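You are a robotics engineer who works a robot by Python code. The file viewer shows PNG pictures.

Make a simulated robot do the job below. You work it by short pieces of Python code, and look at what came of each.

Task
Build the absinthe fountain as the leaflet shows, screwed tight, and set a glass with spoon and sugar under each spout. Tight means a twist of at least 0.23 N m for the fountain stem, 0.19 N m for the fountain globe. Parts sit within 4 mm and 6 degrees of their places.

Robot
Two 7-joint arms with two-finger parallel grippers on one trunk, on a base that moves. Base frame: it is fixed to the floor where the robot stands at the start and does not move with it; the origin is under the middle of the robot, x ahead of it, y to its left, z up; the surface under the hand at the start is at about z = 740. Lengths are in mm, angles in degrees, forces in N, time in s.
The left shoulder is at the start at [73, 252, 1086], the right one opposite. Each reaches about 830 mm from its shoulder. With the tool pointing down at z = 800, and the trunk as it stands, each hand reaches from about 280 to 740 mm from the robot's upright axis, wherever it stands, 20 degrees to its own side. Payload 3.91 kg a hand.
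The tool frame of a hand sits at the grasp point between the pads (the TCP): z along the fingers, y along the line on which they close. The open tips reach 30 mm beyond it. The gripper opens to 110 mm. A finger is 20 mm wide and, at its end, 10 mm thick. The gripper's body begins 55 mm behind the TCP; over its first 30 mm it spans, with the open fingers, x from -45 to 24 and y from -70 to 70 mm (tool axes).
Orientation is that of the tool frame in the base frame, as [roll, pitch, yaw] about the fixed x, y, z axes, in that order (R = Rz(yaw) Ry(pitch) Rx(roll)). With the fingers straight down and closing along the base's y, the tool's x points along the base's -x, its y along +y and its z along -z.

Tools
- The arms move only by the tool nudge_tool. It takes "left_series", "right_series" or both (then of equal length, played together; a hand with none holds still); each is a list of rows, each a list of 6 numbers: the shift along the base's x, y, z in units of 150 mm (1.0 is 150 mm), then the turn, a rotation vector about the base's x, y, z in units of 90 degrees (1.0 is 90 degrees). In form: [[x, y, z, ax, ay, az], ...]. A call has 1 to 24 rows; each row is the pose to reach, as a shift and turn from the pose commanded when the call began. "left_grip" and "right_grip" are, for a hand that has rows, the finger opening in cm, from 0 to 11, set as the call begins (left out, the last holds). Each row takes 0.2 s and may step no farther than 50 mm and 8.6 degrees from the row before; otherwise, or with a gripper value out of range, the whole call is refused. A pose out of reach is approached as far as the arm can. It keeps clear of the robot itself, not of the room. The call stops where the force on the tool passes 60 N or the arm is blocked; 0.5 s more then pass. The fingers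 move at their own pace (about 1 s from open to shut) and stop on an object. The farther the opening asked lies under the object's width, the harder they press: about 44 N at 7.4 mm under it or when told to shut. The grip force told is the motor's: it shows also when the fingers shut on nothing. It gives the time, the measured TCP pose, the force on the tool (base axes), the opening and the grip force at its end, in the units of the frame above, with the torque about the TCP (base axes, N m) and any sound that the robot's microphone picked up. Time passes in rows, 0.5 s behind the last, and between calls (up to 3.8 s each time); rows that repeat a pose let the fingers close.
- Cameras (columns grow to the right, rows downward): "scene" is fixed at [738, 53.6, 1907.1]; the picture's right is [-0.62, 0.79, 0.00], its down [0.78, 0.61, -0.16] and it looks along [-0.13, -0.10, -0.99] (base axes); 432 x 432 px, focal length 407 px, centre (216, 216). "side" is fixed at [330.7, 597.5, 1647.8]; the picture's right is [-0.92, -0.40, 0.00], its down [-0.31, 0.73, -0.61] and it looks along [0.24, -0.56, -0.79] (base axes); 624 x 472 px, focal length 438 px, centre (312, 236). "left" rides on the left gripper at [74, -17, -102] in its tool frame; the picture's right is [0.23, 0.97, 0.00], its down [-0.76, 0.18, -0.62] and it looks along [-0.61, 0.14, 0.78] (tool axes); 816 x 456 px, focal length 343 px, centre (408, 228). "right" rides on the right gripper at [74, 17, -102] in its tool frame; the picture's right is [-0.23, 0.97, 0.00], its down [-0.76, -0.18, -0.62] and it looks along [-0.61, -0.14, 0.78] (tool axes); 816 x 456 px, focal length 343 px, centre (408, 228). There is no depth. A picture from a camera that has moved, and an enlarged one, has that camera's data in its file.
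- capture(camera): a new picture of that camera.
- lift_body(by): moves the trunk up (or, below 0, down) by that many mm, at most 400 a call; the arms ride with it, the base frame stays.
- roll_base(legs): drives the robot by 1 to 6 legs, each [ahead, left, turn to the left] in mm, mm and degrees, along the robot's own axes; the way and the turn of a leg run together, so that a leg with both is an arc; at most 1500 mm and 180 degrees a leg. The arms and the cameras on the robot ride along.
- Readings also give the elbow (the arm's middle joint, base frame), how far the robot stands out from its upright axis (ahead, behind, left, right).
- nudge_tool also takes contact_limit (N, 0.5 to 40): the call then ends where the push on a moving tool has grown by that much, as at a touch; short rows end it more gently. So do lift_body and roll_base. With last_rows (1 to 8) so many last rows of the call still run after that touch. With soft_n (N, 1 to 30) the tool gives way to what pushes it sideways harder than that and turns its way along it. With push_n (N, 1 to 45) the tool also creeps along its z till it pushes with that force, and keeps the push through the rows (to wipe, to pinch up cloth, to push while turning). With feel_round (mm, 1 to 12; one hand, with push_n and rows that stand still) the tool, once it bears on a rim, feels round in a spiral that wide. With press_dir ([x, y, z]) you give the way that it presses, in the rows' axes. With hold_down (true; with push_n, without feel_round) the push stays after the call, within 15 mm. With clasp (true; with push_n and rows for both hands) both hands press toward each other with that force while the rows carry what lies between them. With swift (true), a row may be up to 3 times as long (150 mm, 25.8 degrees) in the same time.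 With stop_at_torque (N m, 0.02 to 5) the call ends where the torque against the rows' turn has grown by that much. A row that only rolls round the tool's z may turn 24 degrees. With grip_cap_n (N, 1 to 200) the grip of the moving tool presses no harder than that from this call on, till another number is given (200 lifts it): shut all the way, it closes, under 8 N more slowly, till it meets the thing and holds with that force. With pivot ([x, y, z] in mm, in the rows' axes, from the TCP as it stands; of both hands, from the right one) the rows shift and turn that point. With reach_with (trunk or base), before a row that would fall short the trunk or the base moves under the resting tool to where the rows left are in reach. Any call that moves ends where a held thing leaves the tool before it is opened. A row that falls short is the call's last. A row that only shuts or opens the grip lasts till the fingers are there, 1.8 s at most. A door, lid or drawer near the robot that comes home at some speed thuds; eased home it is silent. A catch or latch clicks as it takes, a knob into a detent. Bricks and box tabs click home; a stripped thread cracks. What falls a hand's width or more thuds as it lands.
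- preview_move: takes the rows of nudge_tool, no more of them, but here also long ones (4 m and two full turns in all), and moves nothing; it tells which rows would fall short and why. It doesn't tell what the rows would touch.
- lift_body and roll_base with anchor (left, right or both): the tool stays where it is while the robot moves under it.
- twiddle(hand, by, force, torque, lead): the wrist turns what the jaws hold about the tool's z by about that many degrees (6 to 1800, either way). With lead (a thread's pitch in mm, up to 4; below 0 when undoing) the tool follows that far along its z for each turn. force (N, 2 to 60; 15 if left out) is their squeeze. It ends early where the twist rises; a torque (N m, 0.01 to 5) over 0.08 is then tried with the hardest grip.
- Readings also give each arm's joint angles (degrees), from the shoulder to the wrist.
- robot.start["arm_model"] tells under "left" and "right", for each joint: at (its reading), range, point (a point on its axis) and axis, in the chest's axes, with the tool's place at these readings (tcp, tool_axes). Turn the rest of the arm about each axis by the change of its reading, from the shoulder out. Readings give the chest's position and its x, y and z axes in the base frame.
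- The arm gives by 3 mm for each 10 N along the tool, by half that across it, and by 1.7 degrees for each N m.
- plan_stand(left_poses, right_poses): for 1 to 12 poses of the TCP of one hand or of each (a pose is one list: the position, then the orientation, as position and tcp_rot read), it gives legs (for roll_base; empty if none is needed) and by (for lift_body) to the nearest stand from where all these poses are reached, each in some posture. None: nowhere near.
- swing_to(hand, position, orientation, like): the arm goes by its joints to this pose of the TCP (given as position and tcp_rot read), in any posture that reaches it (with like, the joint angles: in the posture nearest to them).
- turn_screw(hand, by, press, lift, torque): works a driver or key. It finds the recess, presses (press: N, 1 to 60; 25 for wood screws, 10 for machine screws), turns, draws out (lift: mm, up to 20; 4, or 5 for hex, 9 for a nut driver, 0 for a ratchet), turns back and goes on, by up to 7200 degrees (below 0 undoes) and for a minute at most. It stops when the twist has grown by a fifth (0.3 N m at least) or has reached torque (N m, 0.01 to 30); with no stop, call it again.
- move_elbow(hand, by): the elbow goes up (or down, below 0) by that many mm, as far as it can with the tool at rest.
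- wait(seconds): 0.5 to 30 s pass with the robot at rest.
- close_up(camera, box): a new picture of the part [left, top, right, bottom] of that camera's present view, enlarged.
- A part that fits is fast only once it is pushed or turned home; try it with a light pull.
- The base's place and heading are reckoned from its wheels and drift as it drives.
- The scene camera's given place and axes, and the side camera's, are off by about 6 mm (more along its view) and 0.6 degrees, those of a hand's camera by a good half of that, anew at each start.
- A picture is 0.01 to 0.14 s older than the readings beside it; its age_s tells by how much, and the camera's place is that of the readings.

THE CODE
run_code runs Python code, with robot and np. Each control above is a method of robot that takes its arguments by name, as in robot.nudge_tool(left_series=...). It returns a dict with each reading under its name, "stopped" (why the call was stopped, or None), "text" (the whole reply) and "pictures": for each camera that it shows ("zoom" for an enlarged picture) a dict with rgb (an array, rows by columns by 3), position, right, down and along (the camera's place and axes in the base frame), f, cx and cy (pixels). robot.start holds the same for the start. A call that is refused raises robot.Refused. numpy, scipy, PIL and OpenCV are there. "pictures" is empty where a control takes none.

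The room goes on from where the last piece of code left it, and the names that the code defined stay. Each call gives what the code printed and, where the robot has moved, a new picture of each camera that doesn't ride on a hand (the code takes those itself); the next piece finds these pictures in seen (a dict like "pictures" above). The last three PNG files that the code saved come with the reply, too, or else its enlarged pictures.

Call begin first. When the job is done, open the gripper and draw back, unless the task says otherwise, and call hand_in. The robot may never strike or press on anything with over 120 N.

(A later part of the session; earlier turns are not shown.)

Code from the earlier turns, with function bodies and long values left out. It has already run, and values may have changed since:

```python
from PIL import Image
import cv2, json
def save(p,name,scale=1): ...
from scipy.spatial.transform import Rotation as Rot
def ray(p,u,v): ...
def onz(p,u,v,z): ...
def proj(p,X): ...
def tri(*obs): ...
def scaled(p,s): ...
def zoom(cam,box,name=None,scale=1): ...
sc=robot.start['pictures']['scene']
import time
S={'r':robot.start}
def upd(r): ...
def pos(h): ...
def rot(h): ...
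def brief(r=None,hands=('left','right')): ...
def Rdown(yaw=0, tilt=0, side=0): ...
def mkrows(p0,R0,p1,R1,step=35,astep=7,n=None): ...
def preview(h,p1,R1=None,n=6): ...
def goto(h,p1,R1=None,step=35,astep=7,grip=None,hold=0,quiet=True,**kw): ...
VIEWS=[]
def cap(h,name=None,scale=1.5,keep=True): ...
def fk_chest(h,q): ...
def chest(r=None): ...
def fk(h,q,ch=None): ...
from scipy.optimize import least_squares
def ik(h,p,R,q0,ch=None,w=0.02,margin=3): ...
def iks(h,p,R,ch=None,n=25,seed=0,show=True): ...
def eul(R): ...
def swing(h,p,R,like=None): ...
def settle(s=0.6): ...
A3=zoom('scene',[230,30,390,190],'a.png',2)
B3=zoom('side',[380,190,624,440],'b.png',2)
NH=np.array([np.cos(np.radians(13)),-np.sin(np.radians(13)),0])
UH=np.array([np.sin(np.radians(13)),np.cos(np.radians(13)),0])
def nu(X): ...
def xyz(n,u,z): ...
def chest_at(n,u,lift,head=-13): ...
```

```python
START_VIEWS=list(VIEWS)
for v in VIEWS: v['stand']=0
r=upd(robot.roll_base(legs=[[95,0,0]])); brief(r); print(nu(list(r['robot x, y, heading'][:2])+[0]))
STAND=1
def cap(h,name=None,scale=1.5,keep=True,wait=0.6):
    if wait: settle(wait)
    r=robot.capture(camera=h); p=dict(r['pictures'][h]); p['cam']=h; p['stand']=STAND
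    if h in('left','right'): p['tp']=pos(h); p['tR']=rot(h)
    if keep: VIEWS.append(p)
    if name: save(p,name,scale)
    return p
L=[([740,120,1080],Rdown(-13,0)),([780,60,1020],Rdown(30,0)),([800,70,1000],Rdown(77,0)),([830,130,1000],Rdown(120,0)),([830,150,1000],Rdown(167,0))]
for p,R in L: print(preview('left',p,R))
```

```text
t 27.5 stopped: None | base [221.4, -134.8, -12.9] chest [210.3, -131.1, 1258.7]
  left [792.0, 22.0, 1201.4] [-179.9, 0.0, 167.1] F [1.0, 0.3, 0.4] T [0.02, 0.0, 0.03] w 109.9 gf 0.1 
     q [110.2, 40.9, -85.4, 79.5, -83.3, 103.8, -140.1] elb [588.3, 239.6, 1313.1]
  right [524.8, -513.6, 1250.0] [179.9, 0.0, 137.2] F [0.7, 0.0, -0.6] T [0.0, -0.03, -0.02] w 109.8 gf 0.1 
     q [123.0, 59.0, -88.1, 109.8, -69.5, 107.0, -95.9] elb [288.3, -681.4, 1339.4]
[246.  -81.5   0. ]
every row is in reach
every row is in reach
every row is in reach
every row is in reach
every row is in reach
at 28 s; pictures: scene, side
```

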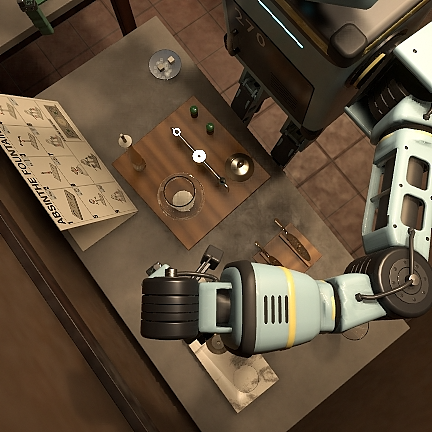

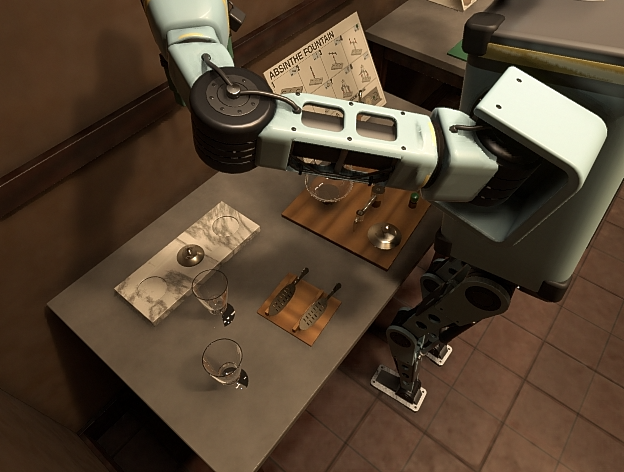

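```python
L=[([740,120,1080],Rdown(-13,0)),([780,110,980],Rdown(-13,0)),([790,80,980],Rdown(30,0)),([820,70,1000],Rdown(77,0)),([830,130,950],Rdown(77,0)),([850,120,980],Rdown(120,0)),([853,151,1000],Rdown(167,0)),([850,170,1000],Rdown(210,0)),([830,200,1040],Rdown(250,0))]
n0=len(VIEWS)
for p,R in L:
    t=preview('left',p,R)
    if 'every row' not in t: print(t); continue
    r=goto('left',p,R)
    if r['stopped']: break
    v=cap('left'); print(pos('left'),S['r']['left_tcp_rot'],S['r']['left_joint angles'],v['position'],v['age_s'])
def sheet(vs,name,cols=2,crop=None,scale=1):
    ims=[np.asarray(v['rgb'])[:crop] for v in vs]
    while len(ims)%cols: ims.append(np.zeros_like(ims[0]))
    im=Image.fromarray(np.vstack([np.hstack(ims[i:i+cols]) for i in range(0,len(ims),cols)]))
    if scale!=1: im=im.resize((int(im.width*scale),int(im.height*scale)),Image.LANCZOS)
    im.save(name)
sheet(VIEWS[n0:],'a.png',2,300)
```

```text
[ 741.8  121.6 1080.1] [-179.9, 0.0, 167.1] [98.3, 62.3, -87.7, 100.7, -89.6, 92.3, -141.5] [ 665.5  122.8 1181.8] 0.037
[780.3 108.1 979.9] [-179.9, 0.0, 167.1] [90.0, 54.8, -92.4, 88.5, -94.7, 80.6, -145.7] [ 705.1  108.6 1081.8] 0.029
[789.3  81.2 979.5] [179.8, -0.1, -150.2] [89.5, 50.0, -92.0, 85.1, -94.8, 81.2, -101.7] [ 735.1   28.4 1082.4] 0.019
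[819.6  68.8 999.8] [179.7, 0.1, -103.0] [90.4, 45.1, -89.2, 76.7, -94.1, 84.6, -58.4] [ 819.8   -6.  1101.6] 0.042
[829.5 129.5 950.1] [179.8, -0.2, -102.9] [85.3, 48.3, -89.5, 70.4, -94.9, 78.6, -67.5] [ 831.5   53.2 1052. ] 0.035
[848.9 120.2 979.2] [-179.5, 0.3, -60.0] [88.9, 45.4, -89.3, 66.1, -94.0, 81.9, -26.1] [ 901.6   64.5 1081.9] 0.023
[ 853.   151.3 1001.8] [179.7, -0.1, -12.9] [89.8, 48.2, -86.9, 65.2, -93.5, 84.6, 16.9] [ 929.   152.9 1103.4] 0.046
[ 851.5  171.2 1000.1] [-179.9, -0.2, 29.9] [90.4, 50.2, -88.2, 65.4, -93.0, 83.9, 58.0] [ 906.1  222.9 1102.6] 0.037
goto left err [ 2.  -2.1  1.6] 0.35

[ 828.4  201.9 1038.4] [179.9, 0.1, 69.9] [92.7, 57.4, -85.9, 73.1, -92.6, 88.5, 98.4] [ 838.2  276.4 1140.5] 0.044
at 47 s; pictures: scene, side, a.png
```

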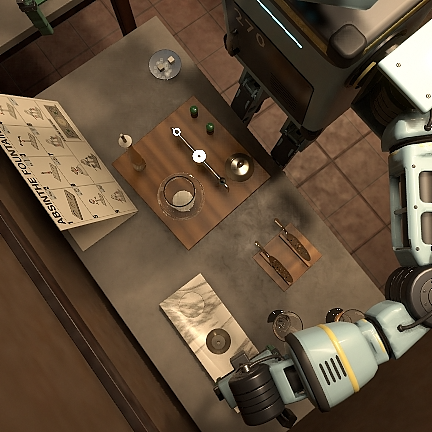

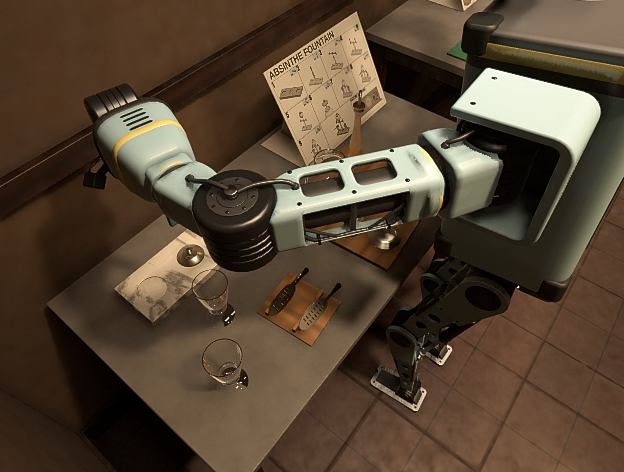

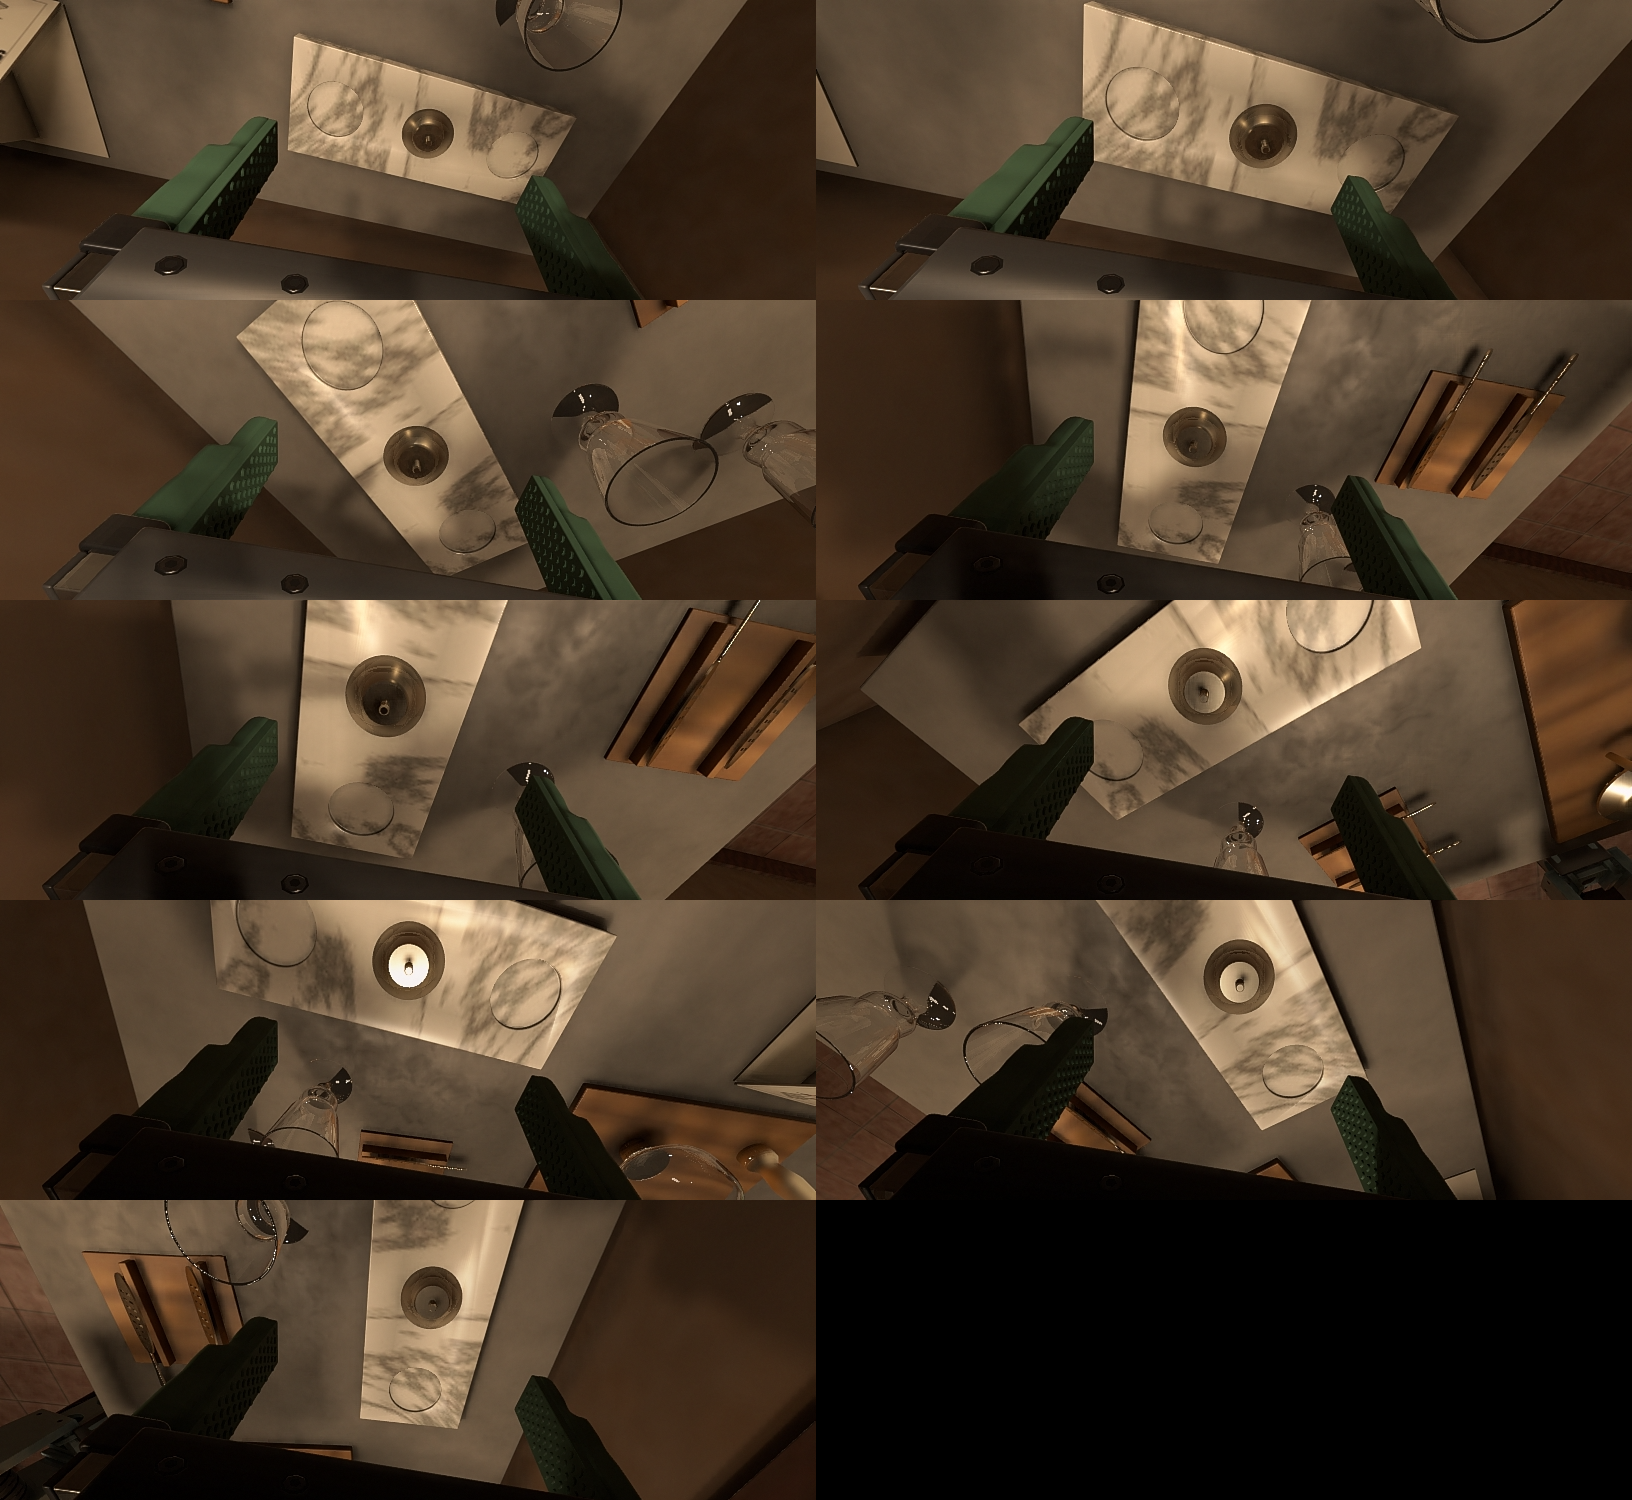

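```python
for i in range(4):
    r=settle(0.5); print(r['left_position'],r['left_tcp_rot'],r['chest position'],r['left_wrist_force'],r['left_ft_torque'])
CAL={'left':np.zeros(6),'right':np.zeros(6),'scene':np.zeros(6),'side':np.zeros(6)}
DRIFT={0:np.zeros(3),1:np.zeros(3)}
def corr(p,cal=None):
    c=CAL[p['cam']] if cal is None else cal
    M=np.array([p['right'],p['down'],p['along']],float).T
    U,_,Vt=np.linalg.svd(M);M=U@Vt
    q=dict(p); q['position']=np.asarray(p['position'],float)+M@c[:3]
    M2=M@Rot.from_rotvec(c[3:6],degrees=True).as_matrix()
    q['right'],q['down'],q['along']=M2.T
    return q
def gray(p): return cv2.cvtColor(np.asarray(p['rgb']).astype(np.uint8),cv2.COLOR_RGB2GRAY).astype(np.float32)
def rectify(p,O,ex,ey,W,H,res,color=False):
    ii,jj=np.meshgrid(np.arange(W),np.arange(H))
    X=O+ii[...,None]*res*ex+jj[...,None]*res*ey
    uv=proj(p,X).astype(np.float32)-0.5
    img=np.asarray(p['rgb']).astype(np.uint8) if color else gray(p)
    return cv2.remap(img,uv[...,0],uv[...,1],cv2.INTER_CUBIC,borderValue=0)
mv=[v for v in VIEWS if v['cam']=='left' and v['stand']==1]
O=xyz(797-100,339-200,765); res=0.5
recs=[rectify(v,O,UH,NH,800,400,res,True) for v in mv]
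sheet([{'rgb':x} for x in recs],'a.png',3,None,0.7)
```

```text
[828.4, 201.8, 1038.3] [179.9, 0.1, 69.9] [211.4, -131.6, 1258.7] [0.3, -0.5, 0.1] [0.0, 0.01, -0.01]
[828.4, 201.8, 1038.3] [179.9, 0.1, 69.9] [211.4, -131.6, 1258.7] [0.6, 0.0, -0.3] [0.02, 0.0, -0.03]
[828.4, 201.8, 1038.3] [179.9, 0.1, 69.9] [211.4, -131.6, 1258.7] [-0.1, -0.4, 0.0] [0.01, 0.01, -0.02]
[828.4, 201.8, 1038.3] [179.9, 0.1, 69.9] [211.4, -131.6, 1258.7] [0.7, -0.1, 0.8] [0.03, -0.01, 0.02]
at 49 s; pictures: scene, side, a.png
```

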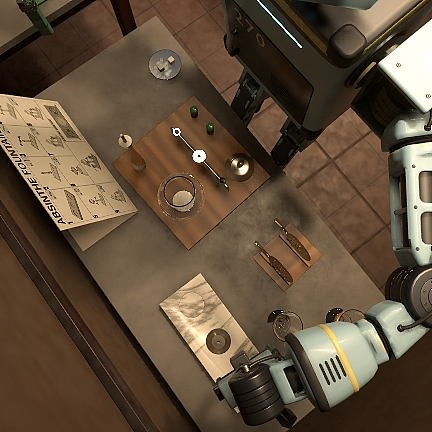

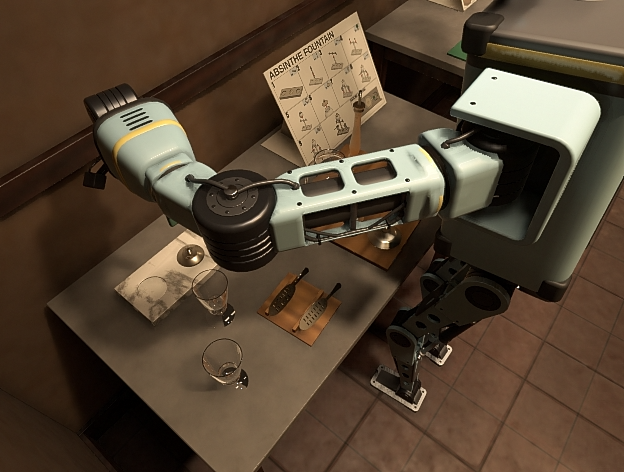

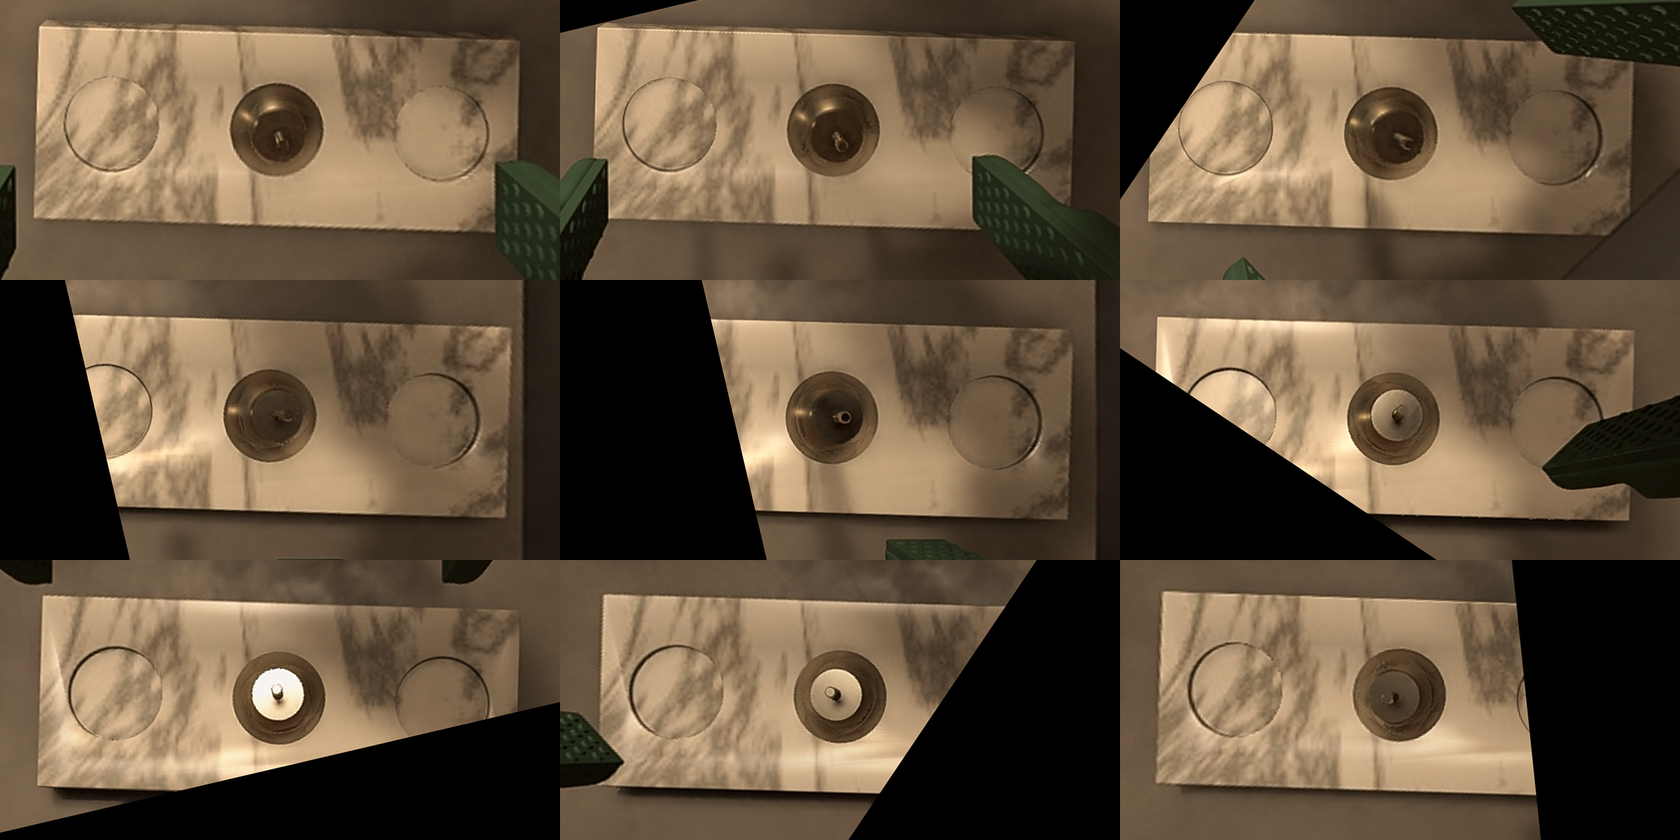

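```python
def hp(g,s1=1.2,s2=10):
    g=np.log(np.maximum(g,5)); return cv2.GaussianBlur(g,(0,0),s1)-cv2.GaussianBlur(g,(0,0),s2)
def match_plane(views,O,ex,ey,W,H,res,pts,ref=0,half=24,srch=30,thr=0.75,camf=corr):
    cs=[camf(v) for v in views]
    rec=[hp(rectify(c,O,ex,ey,W,H,res)) for c in cs]
    tracks=[]
    for (i,j) in pts:
        T=rec[ref][j-half:j+half+1,i-half:i+half+1]
        if T.shape!=(2*half+1,2*half+1) or T.std()<0.015: continue
        tr=[]
        for k,c in enumerate(cs):
            j0=max(0,j-half-srch);i0=max(0,i-half-srch)
            Sg=rec[k][j0:j+half+srch+1,i0:i+half+srch+1]
            m=cv2.matchTemplate(Sg,T,cv2.TM_CCOEFF_NORMED)
            _,mx,_,(a,b)=cv2.minMaxLoc(m)
            if mx<thr or a in(0,m.shape[1]-1) or b in (0,m.shape[0]-1): continue
            da=0.5*(m[b,a-1]-m[b,a+1])/(m[b,a-1]-2*m[b,a]+m[b,a+1]); db=0.5*(m[b-1,a]-m[b+1,a])/(m[b-1,a]-2*m[b,a]+m[b+1,a])
            X=O+(i0+a+da+half)*res*ex+(j0+b+db+half)*res*ey
            tr.append((views[k],proj(c,X)))
        if len(tr)>=3: tracks.append(dict(X=O+i*res*ex+j*res*ey,obs=tr))
    return tracks
def marble_pts(ref,O):
    g=hp(rectify(corr(ref),O,UH,NH,800,400,0.5))
    mask=np.zeros((400,800),np.uint8); mask[75:290,85:710]=255
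    cv2.circle(mask,(395,187),100,0,-1)
    for c in [(160,177),(632,192)]: cv2.circle(mask,c,67,0,56)
    mask[215:,670:]=0
    P=cv2.goodFeaturesToTrack(g,80,0.02,14,mask=mask,blockSize=15)
    return [(int(a),int(b)) for a,b in P[:,0]]
pts=marble_pts(mv[0],O); print(len(pts))
tr=match_plane(mv,O,UH,NH,800,400,0.5,pts,half=20); print(len(tr),sum(len(t['obs']) for t in tr))
def tri_track(t,cams):
    A=np.zeros((3,3));b=np.zeros(3)
    for v,uv in t['obs']:
        o,d=ray(cams[id(v)],*uv);M=np.eye(3)-np.outer(d,d);A+=M;b+=M@o
    return np.linalg.solve(A,b)
def ba_cam(tracks,cam,verbose=True):
    vs={id(v):v for t in tracks for v,_ in t['obs']}
    def resid(c):
        cams={k:corr(v,c if v['cam']==cam else None) for k,v in vs.items()}
        out=[]
        for t in tracks:
            X=tri_track(t,cams); t['X']=X
            for v,uv in t['obs']: out.extend(proj(cams[id(v)],X)-uv)
        return np.r_[out,c[:3]/3*0.4,c[3:]/0.4*0.4]
    r0=resid(CAL[cam]); s=least_squares(resid,CAL[cam],loss='soft_l1',f_scale=0.5,x_scale=[3,3,3,.4,.4,.4],diff_step=None)
    r1=resid(s.x)
    if verbose: print('median abs px',np.median(np.abs(r0)),'->',np.median(np.abs(r1)),'rms',r1.std(), np.round(s.x,2).tolist())
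    return s.x,r1
c,r1=ba_cam(tr,'left')
Xs=np.array([t['X'] for t in tr]); print(np.median(Xs[:,2]),Xs[:,2].std())
k=0;per={}
for t in tr:
    for v,uv in t['obs']: per.setdefault(id(v),[]).append(r1[k:k+2]);k+=2
for v in mv: a=np.array(per.get(id(v),[[0,0]])); print(len(a),np.round(np.median(a,0),2).tolist(),np.round(a.std(0),2).tolist())
```

```text
80
80 581
median abs px 0.44542666517210705 -> 0.35034526293688373 rms 2.1407578439024033 [5.8, -41.93, 53.19, 0.1, -1.12, 0.57]
687.2787320341779 1.7883468682036212
80 [-0.4, 0.13] [0.38, 0.5]
77 [-0.24, -0.03] [0.49, 0.53]
74 [0.38, -0.55] [1.25, 0.74]
64 [-0.19, 0.47] [2.09, 1.04]
43 [0.1, 0.39] [7.26, 4.14]
53 [-0.24, -0.05] [1.87, 3.57]
72 [0.49, -0.18] [0.51, 0.97]
58 [0.11, 0.48] [0.99, 1.07]
60 [-0.08, -0.66] [1.25, 0.61]
at 49 s; pictures: none, as the robot has not moved
```

```python
L=[([800,170,1000],Rdown(200,-25)),([760,130,980],Rdown(167,-45)),([850,100,1000],Rdown(77,0,25)),([790,100,1000],Rdown(77,0,-30)),([820,40,980],Rdown(77,25,0)),([800,150,1000],Rdown(60,-25,0)),([740,150,1000],Rdown(0,15,0)),([800,150,1000],Rdown(0,-10,-20))]
n0=len(VIEWS)
for p,R in L:
    t=preview('left',p,R)
    if 'every row' not in t: print(t); continue
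    r=goto('left',p,R)
    if r['stopped']: break
    v=cap('left'); print(pos('left'),S['r']['left_tcp_rot'],S['r']['left_joint angles'],S['r']['left_elbow'])
sheet(VIEWS[n0:],'a.png',2,300)
```

```text
[802.  167.8 999.5] [-180.0, -25.2, 20.4] [90.0, 65.0, -94.0, 102.3, -120.8, 72.7, 77.2] [510.1, 354.9, 1229.4]
[758.3 129.5 980.8] [-179.5, -44.8, -13.5] [80.5, 76.2, -96.6, 120.1, -150.7, 47.2, 70.3] [456.3, 396.6, 1220.5]
goto left err [ 3.5 -1.8 -1.5] 1.62

[ 847.4  101.1 1001.9] [155.8, -0.4, -101.5] [92.3, 16.1, -105.4, 11.6, -75.6, 105.2, -93.8] [616.1, 103.2, 1214.5]
[791.7  97.7 998.6] [-150.3, 0.1, -102.7] [98.6, 64.5, -106.5, 108.6, -120.4, 55.4, -34.1] [513.8, 351.2, 1249.9]
[818.9  41.  980. ] [-179.8, 24.6, -103.1] [99.7, 31.1, -111.3, 75.2, -101.4, 87.7, -44.0] [611.0, 187.5, 1251.2]
[801.8 149.1 999.6] [-179.8, -24.8, -120.1] [90.8, 55.2, -93.1, 65.5, -65.3, 83.4, -100.5] [548.9, 311.6, 1224.4]
goto left err [ 1.6 -2.8 -0.5] 0.41

[ 738.8  153.  1000.4] [-179.9, 15.3, -179.8] [95.4, 71.3, -99.5, 111.5, -108.3, 70.4, -122.7] [485.3, 378.1, 1246.6]
[ 799.   148.3 1001.6] [-160.0, -9.5, 176.2] [93.1, 56.3, -95.5, 69.3, -67.0, 81.3, -160.0] [549.1, 318.6, 1233.4]
at 72 s; pictures: scene, side, a.png
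```

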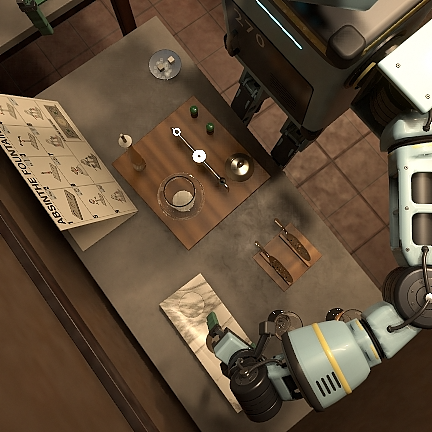

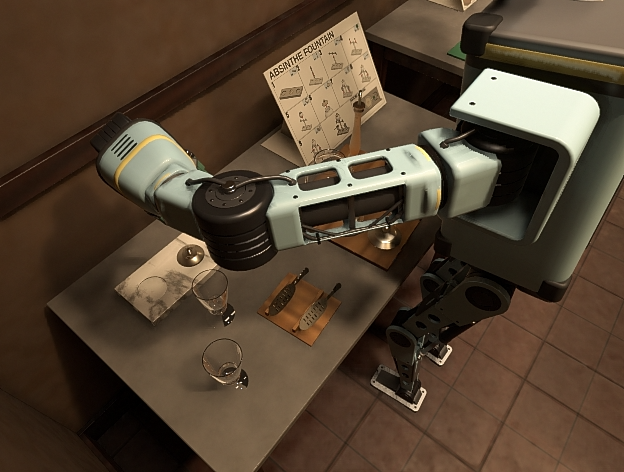

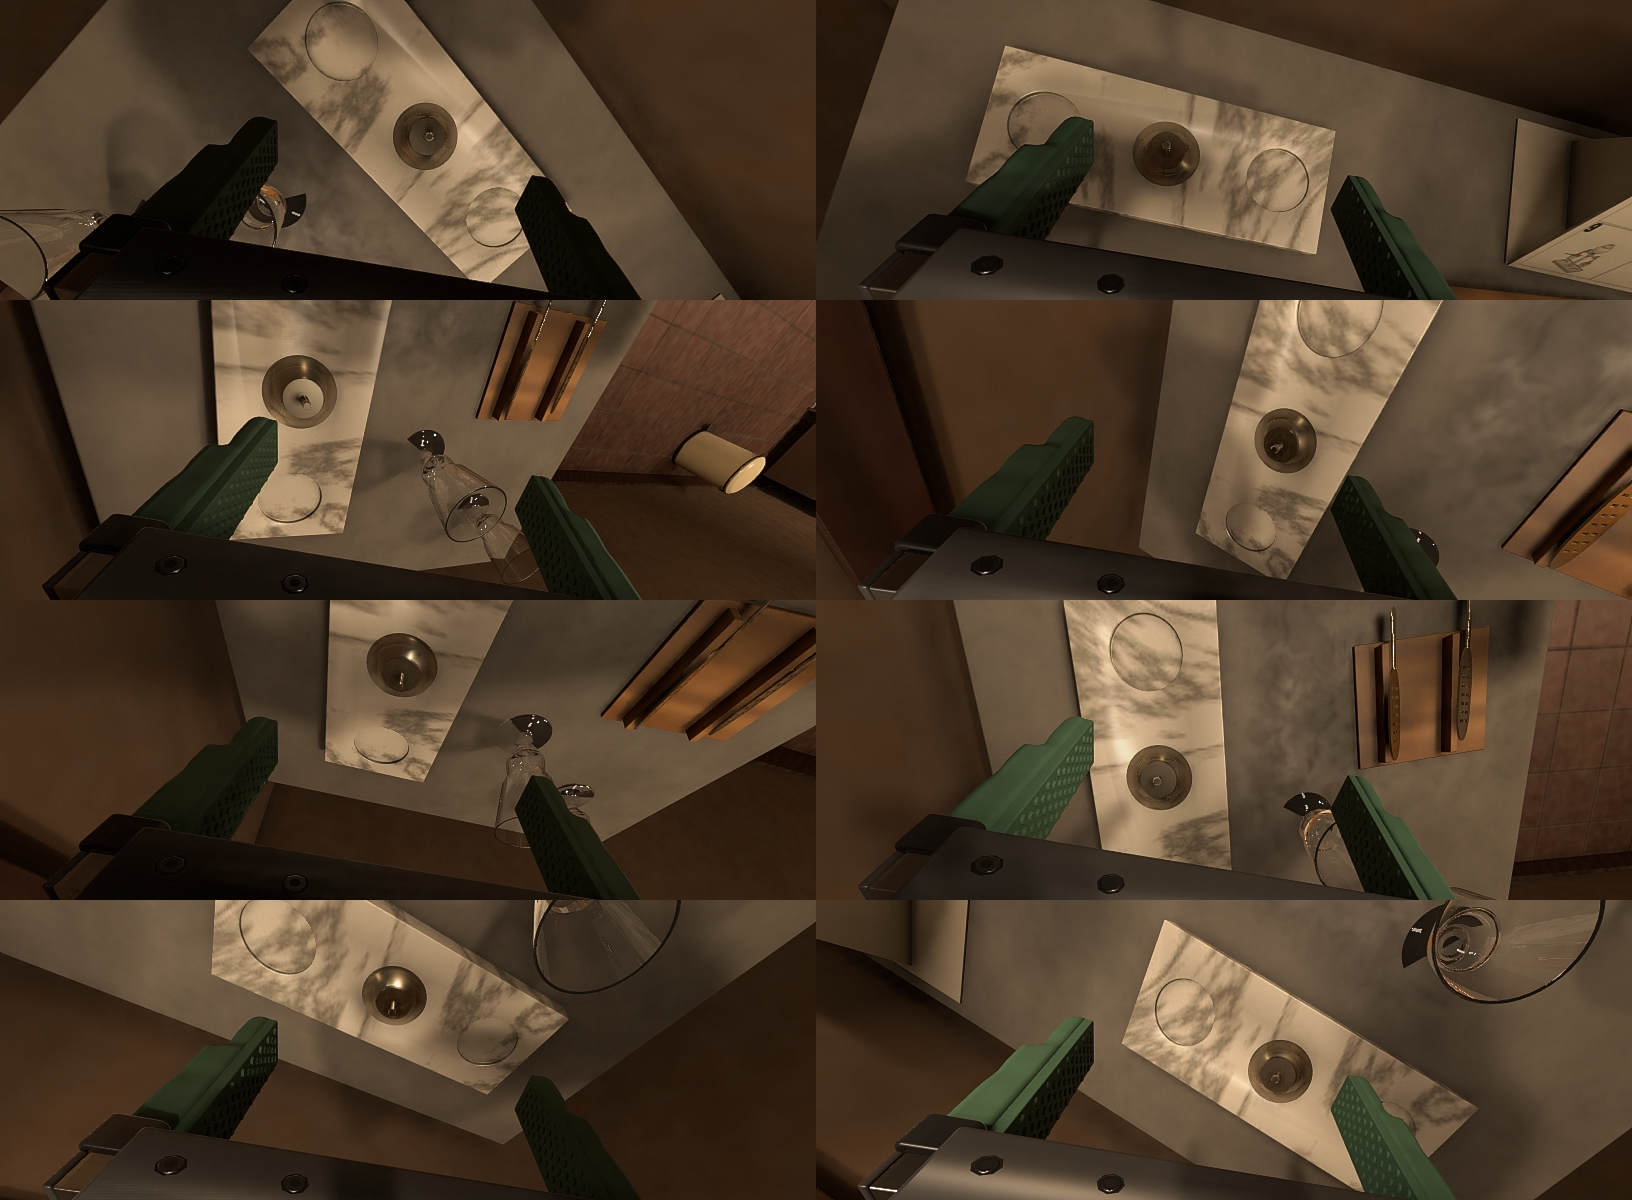

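```python
mv=[v for v in VIEWS if v['cam']=='left' and v['stand']==1]
def prune(tracks,r1,thr):
    k=0;out=[]
    for t in tracks:
        ob=[]
        for o in t['obs']:
            if np.linalg.norm(r1[k:k+2])<thr: ob.append(o)
            k+=2
        if len(ob)>=3: out.append(dict(X=t['X'],obs=ob))
    return out
def perview(tracks,r1,views):
    k=0;per={}
    for t in tracks:
        for v,uv in t['obs']: per.setdefault(id(v),[]).append(r1[k:k+2]);k+=2
    for v in views: a=np.array(per.get(id(v),[[0,0]])); print(len(a),np.round(np.median(a,0),2).tolist(),np.round(a.std(0),2).tolist())
tr=match_plane(mv,O,UH,NH,800,400,0.5,pts,half=20,srch=22,thr=0.82)
c,r1=ba_cam(tr,'left'); tr=prune(tr,r1,2.5); CAL['left']=c
c,r1=ba_cam(tr,'left'); tr=prune(tr,r1,1.8); CAL['left']=c
c,r1=ba_cam(tr,'left'); CAL['left']=c
Xs=np.array([t['X'] for t in tr]); print(np.median(Xs[:,2]),Xs[:,2].std())
print('plane',np.linalg.lstsq(np.c_[Xs[:,:2]-[853,151],np.ones(len(Xs))],Xs[:,2],rcond=None)[0].tolist())
perview(tr,r1,mv)
```

```text
median abs px 0.6486253203373451 -> 0.40116967120572156 rms 1.0843410661680508 [4.39, 3.7, -2.95, 0.1, -0.63, -0.11]
median abs px 0.38551784789463284 -> 0.3732775877207075 rms 0.5910627044160985 [4.65, 3.72, -3.26, 0.1, -0.67, -0.11]
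median abs px 0.3742107894183846 -> 0.37045762953795247 rms 0.5674057790020082 [4.73, 3.72, -3.28, 0.1, -0.69, -0.11]
760.6135380033827 1.820952148198153
plane [-0.006589026675285276, -0.003737088184685433, 759.8749102793876]
80 [-0.57, 0.06] [0.18, 0.1]
77 [-0.15, 0.05] [0.29, 0.13]
71 [0.36, -0.47] [0.29, 0.21]
61 [-0.23, 0.32] [0.29, 0.15]
37 [0.44, 0.05] [0.28, 0.14]
48 [-0.67, -0.1] [0.19, 0.32]
61 [1.0, -0.33] [0.2, 0.18]
53 [0.13, 0.0] [0.4, 0.24]
58 [-0.13, -0.71] [0.36, 0.34]
65 [-0.07, -0.01] [0.21, 0.43]
55 [-0.36, 0.52] [0.2, 0.2]
36 [-0.34, -0.57] [0.2, 0.09]
64 [-0.93, -0.14] [0.3, 0.11]
36 [1.38, 0.19] [0.12, 0.14]
49 [0.92, -0.07] [0.39, 0.19]
74 [-0.34, 0.95] [0.38, 0.14]
61 [0.72, -0.15] [0.15, 0.31]
at 72 s; pictures: none, as the robot has not moved
```

```python
def hz(h,box,scale=1.5,name=None):
    z=dict(robot.close_up(camera=h,box=[int(round(b)) for b in box])['pictures']['zoom']); z['cam']=h; z['stand']=STAND
    if h in('left','right'): z['tp']=pos(h); z['tR']=rot(h)
    if scale!=1: z=scaled(z,scale)
    z=corr(z); z['corrected']=True
    if name: save(z,name)
    return z
def draw(p,items,name=None,scale=1):
    im=np.ascontiguousarray(np.asarray(p['rgb']).astype(np.uint8)).copy()
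    for it in items:
        X,col=it[0],it[1]; X=np.atleast_2d(np.asarray(X,float)); uv=proj(p,X)-0.5
        if len(it)>2 and it[2]=='line':
            cv2.polylines(im,[np.round(uv*16).astype(np.int32)],False,col,1,cv2.LINE_AA,4)
        else:
            for a,b in uv:
                if abs(a)<1e4 and abs(b)<1e4: cv2.drawMarker(im,(int(round(a)),int(round(b))),col,cv2.MARKER_CROSS,11,1)
    if name: save({'rgb':im},name,scale)
    return im
def circ(c,r,n=60,ax=None):
    t=np.linspace(0,2*np.pi,n); P=np.c_[np.cos(t),np.sin(t),0*t]*r
    if ax is not None: P=Rot.align_vectors([ax],[[0,0,1]])[0].apply(P)
    return np.asarray(c,float)+P
def toolpts(p,P): return p['tp']+p['tR'].apply(np.asarray(P,float))
RED=(255,0,0);GRN=(0,255,0);BLU=(60,160,255);YEL=(255,255,0)
z=hz('left',[180,60,640,300],1.6)
raw=dict(z); 
its=[]
for s in(1,-1):
    its.append((toolpts(z,[[10,55*s,-50],[10,55*s,30],[-10,55*s,30],[-10,55*s,-50]]),RED,'line'))
    its.append((toolpts(z,[[10,55*s,30],[10,65*s,30],[10,65*s,10]]),YEL,'line'))
draw(z,its,'a.png')
```

```text
at 72 s; pictures: a.png
```

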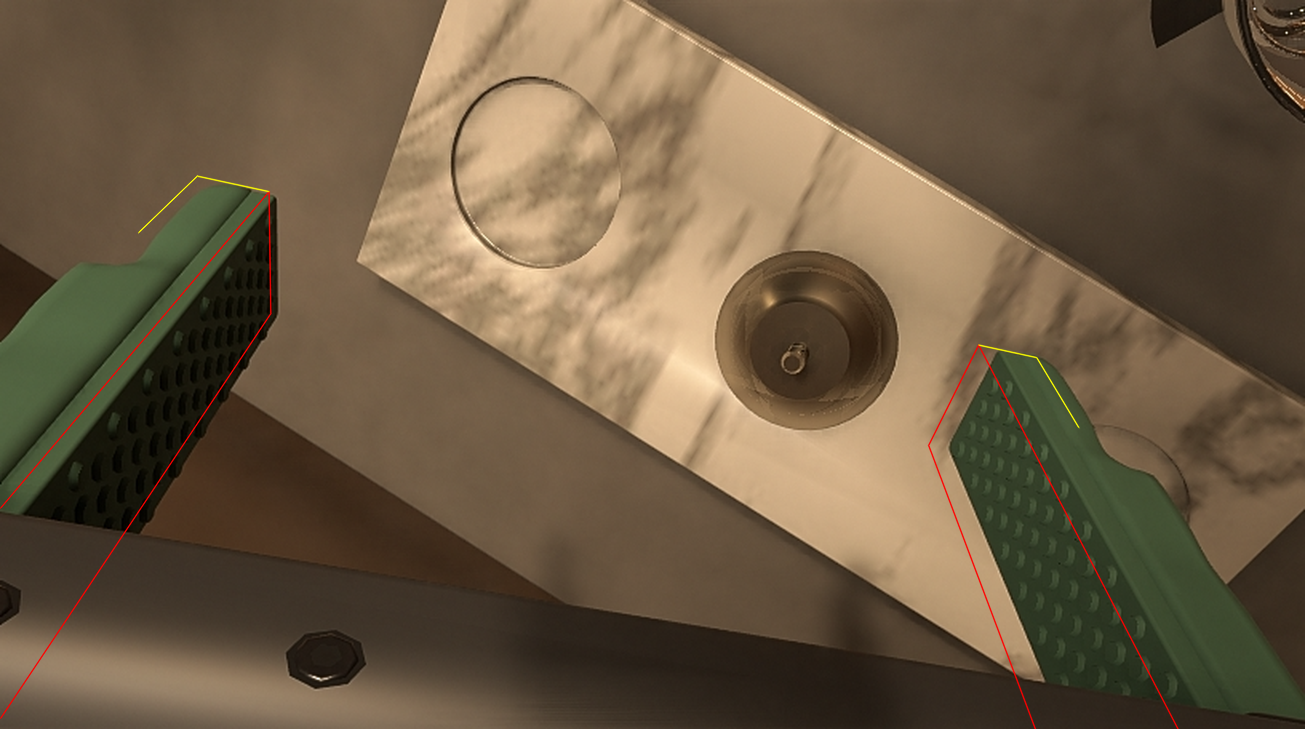

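```python
def uncorr_zoom(h,box,scale):
    z=dict(robot.close_up(camera=h,box=box)['pictures']['zoom']); z['cam']=h; z['tp']=pos(h); z['tR']=rot(h)
    return scaled(z,scale)
zf=uncorr_zoom('left',[180,60,640,300],1.6)
# nominal camera in the tool frame
M=np.array([zf['right'],zf['down'],zf['along']]).T
print(zf['tR'].inv().apply(zf['position']-zf['tp']), (zf['tR'].inv().as_matrix()@M).T.round(3).tolist())
FING={'left':(zf,[((1,-1),(277,198)),((-1,-1),(277,312)),((1,1),(1000,351)),((-1,1),(950,452))])}
def ba2(tracks,cam,wf=1.0,flat=True):
    vs={id(v):v for t in tracks for v,_ in t['obs']}; ids=list(vs); 
    zf,fo=FING[cam]
    def resid(x,full=False):
        c=x[:6]; g,zt,z0=x[6:9]; dv=x[9:].reshape(-1,6)
        cams={k:corr(corr(vs[k],c),dv[i]) for i,k in enumerate(ids)}
        out=[];zz=[]
        for t in tracks:
            X=tri_track(t,cams); 
            if flat: X[2]=z0
            t['X']=X
            for v,uv in t['obs']: out.extend(proj(cams[id(v)],X)-uv)
        cf=corr(zf,c); fr=[]
        for (sx,sy),uv in fo: fr.extend((proj(cf,toolpts(zf,[10*sx,g*sy,zt]))-uv)/2.5*wf)
        if full: return np.array(out),np.array(fr),dv
        return np.r_[np.array(out)/1.0,fr,c[:3]/3.5,c[3:]/0.35,(g-55.5)/1,(zt-30)/0.7,(dv[:,:3]/0.4).ravel(),(dv[:,3:]/0.08).ravel()]
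    x0=np.r_[CAL[cam],56,30,760,np.zeros(6*len(ids))]
    s=least_squares(resid,x0,x_scale='jac',max_nfev=8)
    o,fr,dv=resid(s.x,True); print('rms',o.std(),'fing',fr.round(1),'c',s.x[:9].round(2).tolist(),'dv',dv.std(0).round(2).tolist(),'cost',s.cost)
    return s.x,{k:dv[i] for i,k in enumerate(ids)}
trs=sorted(tr,key=lambda t:-len(t['obs']))[:40]
t0=time.time(); x,dv=ba2(trs,'left',0.0); x,dv=ba2(trs,'left',1.0); print(time.time()-t0)
```

```text
[  73.   -16.8 -102.4] [[0.228, 0.974, -0.0], [-0.763, 0.178, -0.622], [-0.605, 0.142, 0.783]]
rms 0.23271394417345453 fing [-0. -0. -0.  0. -0. -0. -0. -0.] c [2.01, 3.72, -2.26, 0.13, -0.31, 0.08, 55.5, 30.0, 760.96] dv [0.24, 0.14, 0.12, 0.04, 0.06, 0.03] cost 45.155978284584656
rms 0.23693488352236902 fing [-0.4 -1.6 -0.1  1.9  0.  -0.3 -0.8 -0.7] c [0.69, 2.99, -3.23, 0.02, -0.11, 0.04, 56.12, 29.66, 760.16] dv [0.25, 0.15, 0.14, 0.04, 0.06, 0.03] cost 51.05564005329176
37.40396499633789
at 72 s; pictures: 145_zoom.png
```

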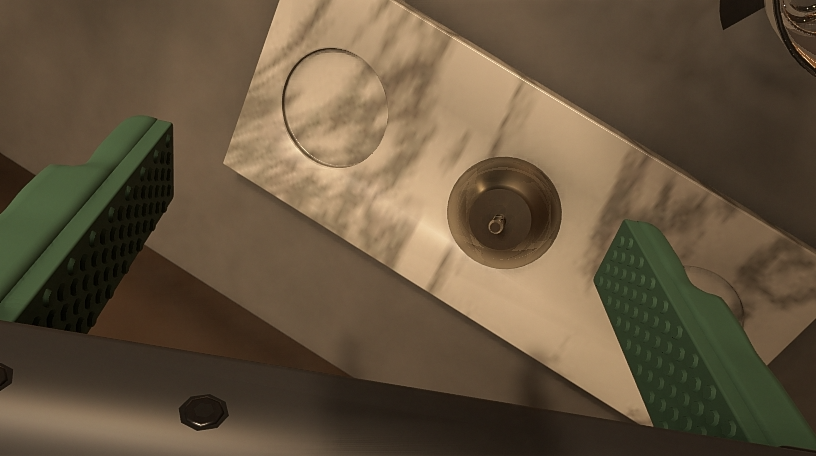

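```python
CAL['left']=x[:6]; DV=dict(dv)
print(np.array([v['tR'].inv().apply(v['position']-v['tp']) for v in mv]).round(1).tolist())
def cc(v): 
    c=corr(v)
    return corr(c,DV[id(v)]) if id(v) in DV else c
def stack(views,O,W,H,res,camf=cc):
    R=np.array([rectify(camf(v),O,UH,NH,W,H,res,True) for v in views]).astype(float)
    R[R.sum(-1)==0]=np.nan
    return np.nan_to_num(np.nanmedian(R,0)).astype(np.uint8)
O=xyz(797-100,339-200,760.2)
im=stack(mv,O,1600,800,0.25); save({'rgb':im},'a.png')
tiles=[]
for z in (770,774,778,782,786,790,794,798):
    t=stack(mv,xyz(790-30,337-30,z),400,400,0.15); cv2.putText(t,str(z),(5,20),0,0.7,(255,255,0),1); tiles.append({'rgb':t})
sheet(tiles,'b.png',4)
```

```text
[[74.6, -16.0, -101.7], [73.4, -16.5, -101.9], [73.5, -18.5, -102.8], [72.7, -16.5, -102.0], [74.3, -18.6, -101.7], [74.0, -18.7, -102.9], [73.9, -18.0, -101.6], [73.5, -17.8, -102.2], [73.2, -16.2, -102.3], [73.5, -17.9, -101.4], [73.4, -17.8, -102.0], [73.1, -17.3, -99.8], [73.0, -16.4, -102.4], [72.9, -19.0, -101.3], [72.7, -16.7, -102.6], [75.0, -17.0, -100.8], [73.0, -16.8, -102.4]]
at 72 s; pictures: a.png, b.png
```

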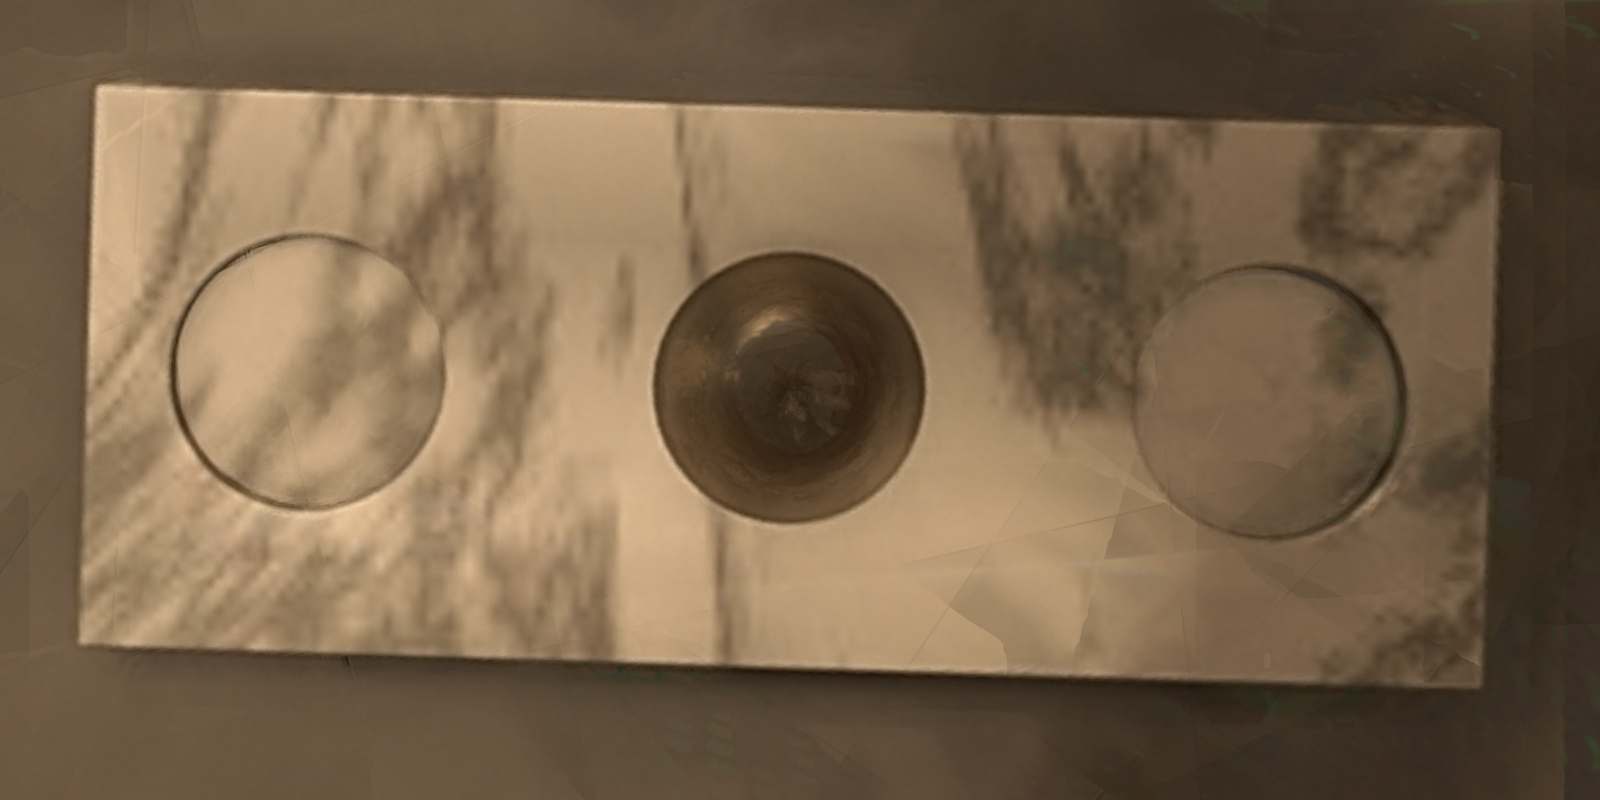

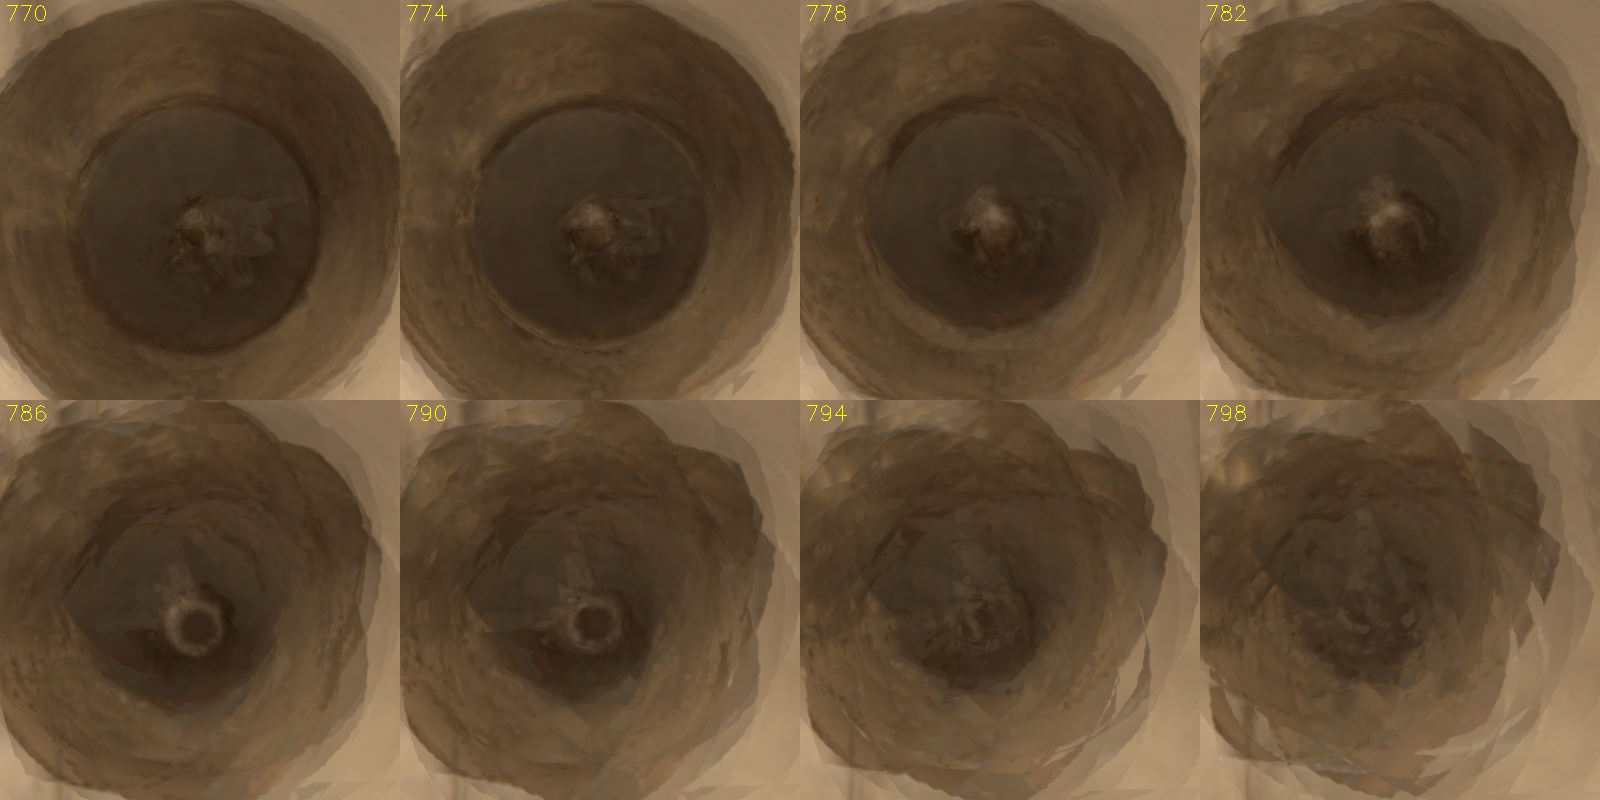

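```python
sd=robot.start['pictures']['side']
print('leaflet TL',nu(tri((sc,61,231),(sd,263.5,72))[0]),'BL',nu(tri((sc,137,211),(sd,316,177))[0]),'BR',nu(tri((sc,57,101),(sd,386,104))[0]))
# nominal mount, averaged
def nominal(h,views):
    Ms=Rot.concatenate([v['tR'].inv()*Rot.from_matrix(np.array([v['right'],v['down'],v['along']]).T) for v in views])
    t=np.mean([v['tR'].inv().apply(v['position']-v['tp']) for v in views],0)
    print(t,(Ms*Ms.mean().inv()).as_rotvec(degrees=True).std(0).round(3).tolist(),Ms.mean().as_matrix().T.round(4).tolist())
    return t,Ms.mean()
NOM={'left':nominal('left',mv)}
def campose(v):
    t,M=NOM[v['cam']]; R=Rot.from_matrix(np.array([v['right'],v['down'],v['along']]).T)*M.inv()
    return np.asarray(v['position'])-R.apply(t),R
zf['tp'],zf['tR']=campose(zf)
x,dv=ba2(trs,'left',1.0); CAL['left']=x[:6]; DV=dict(dv)
STUD=xyz(794,336.5,788); MAX=75.25
for p,R in [(xyz(700,200,1120),Rdown(60)),(xyz(640,-150,1120),Rdown(20))]: print(preview('left',p,R))
```

```text
leaflet TL [ 898.3  -88.3 1015.2] BL [ 748.1 -102.1  714.6] BR [ 737.8 -508.7  745.3]
[  73.5  -17.4 -101.9] [0.092, 0.068, 0.081] [[0.2274, 0.9738, -0.0005], [-0.7616, 0.1775, -0.6233], [-0.6069, 0.1421, 0.782]]
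rms 0.2340723136701269 fing [-0.3 -1.4  0.   2.   0.2 -0.2 -0.6 -0.7] c [1.39, 3.45, -3.05, 0.08, -0.2, 0.01, 56.12, 29.91, 760.41] dv [0.25, 0.14, 0.13, 0.04, 0.06, 0.03] cost 49.39467458016396
every row is in reach
every row is in reach
at 72 s; pictures: scene, side
```

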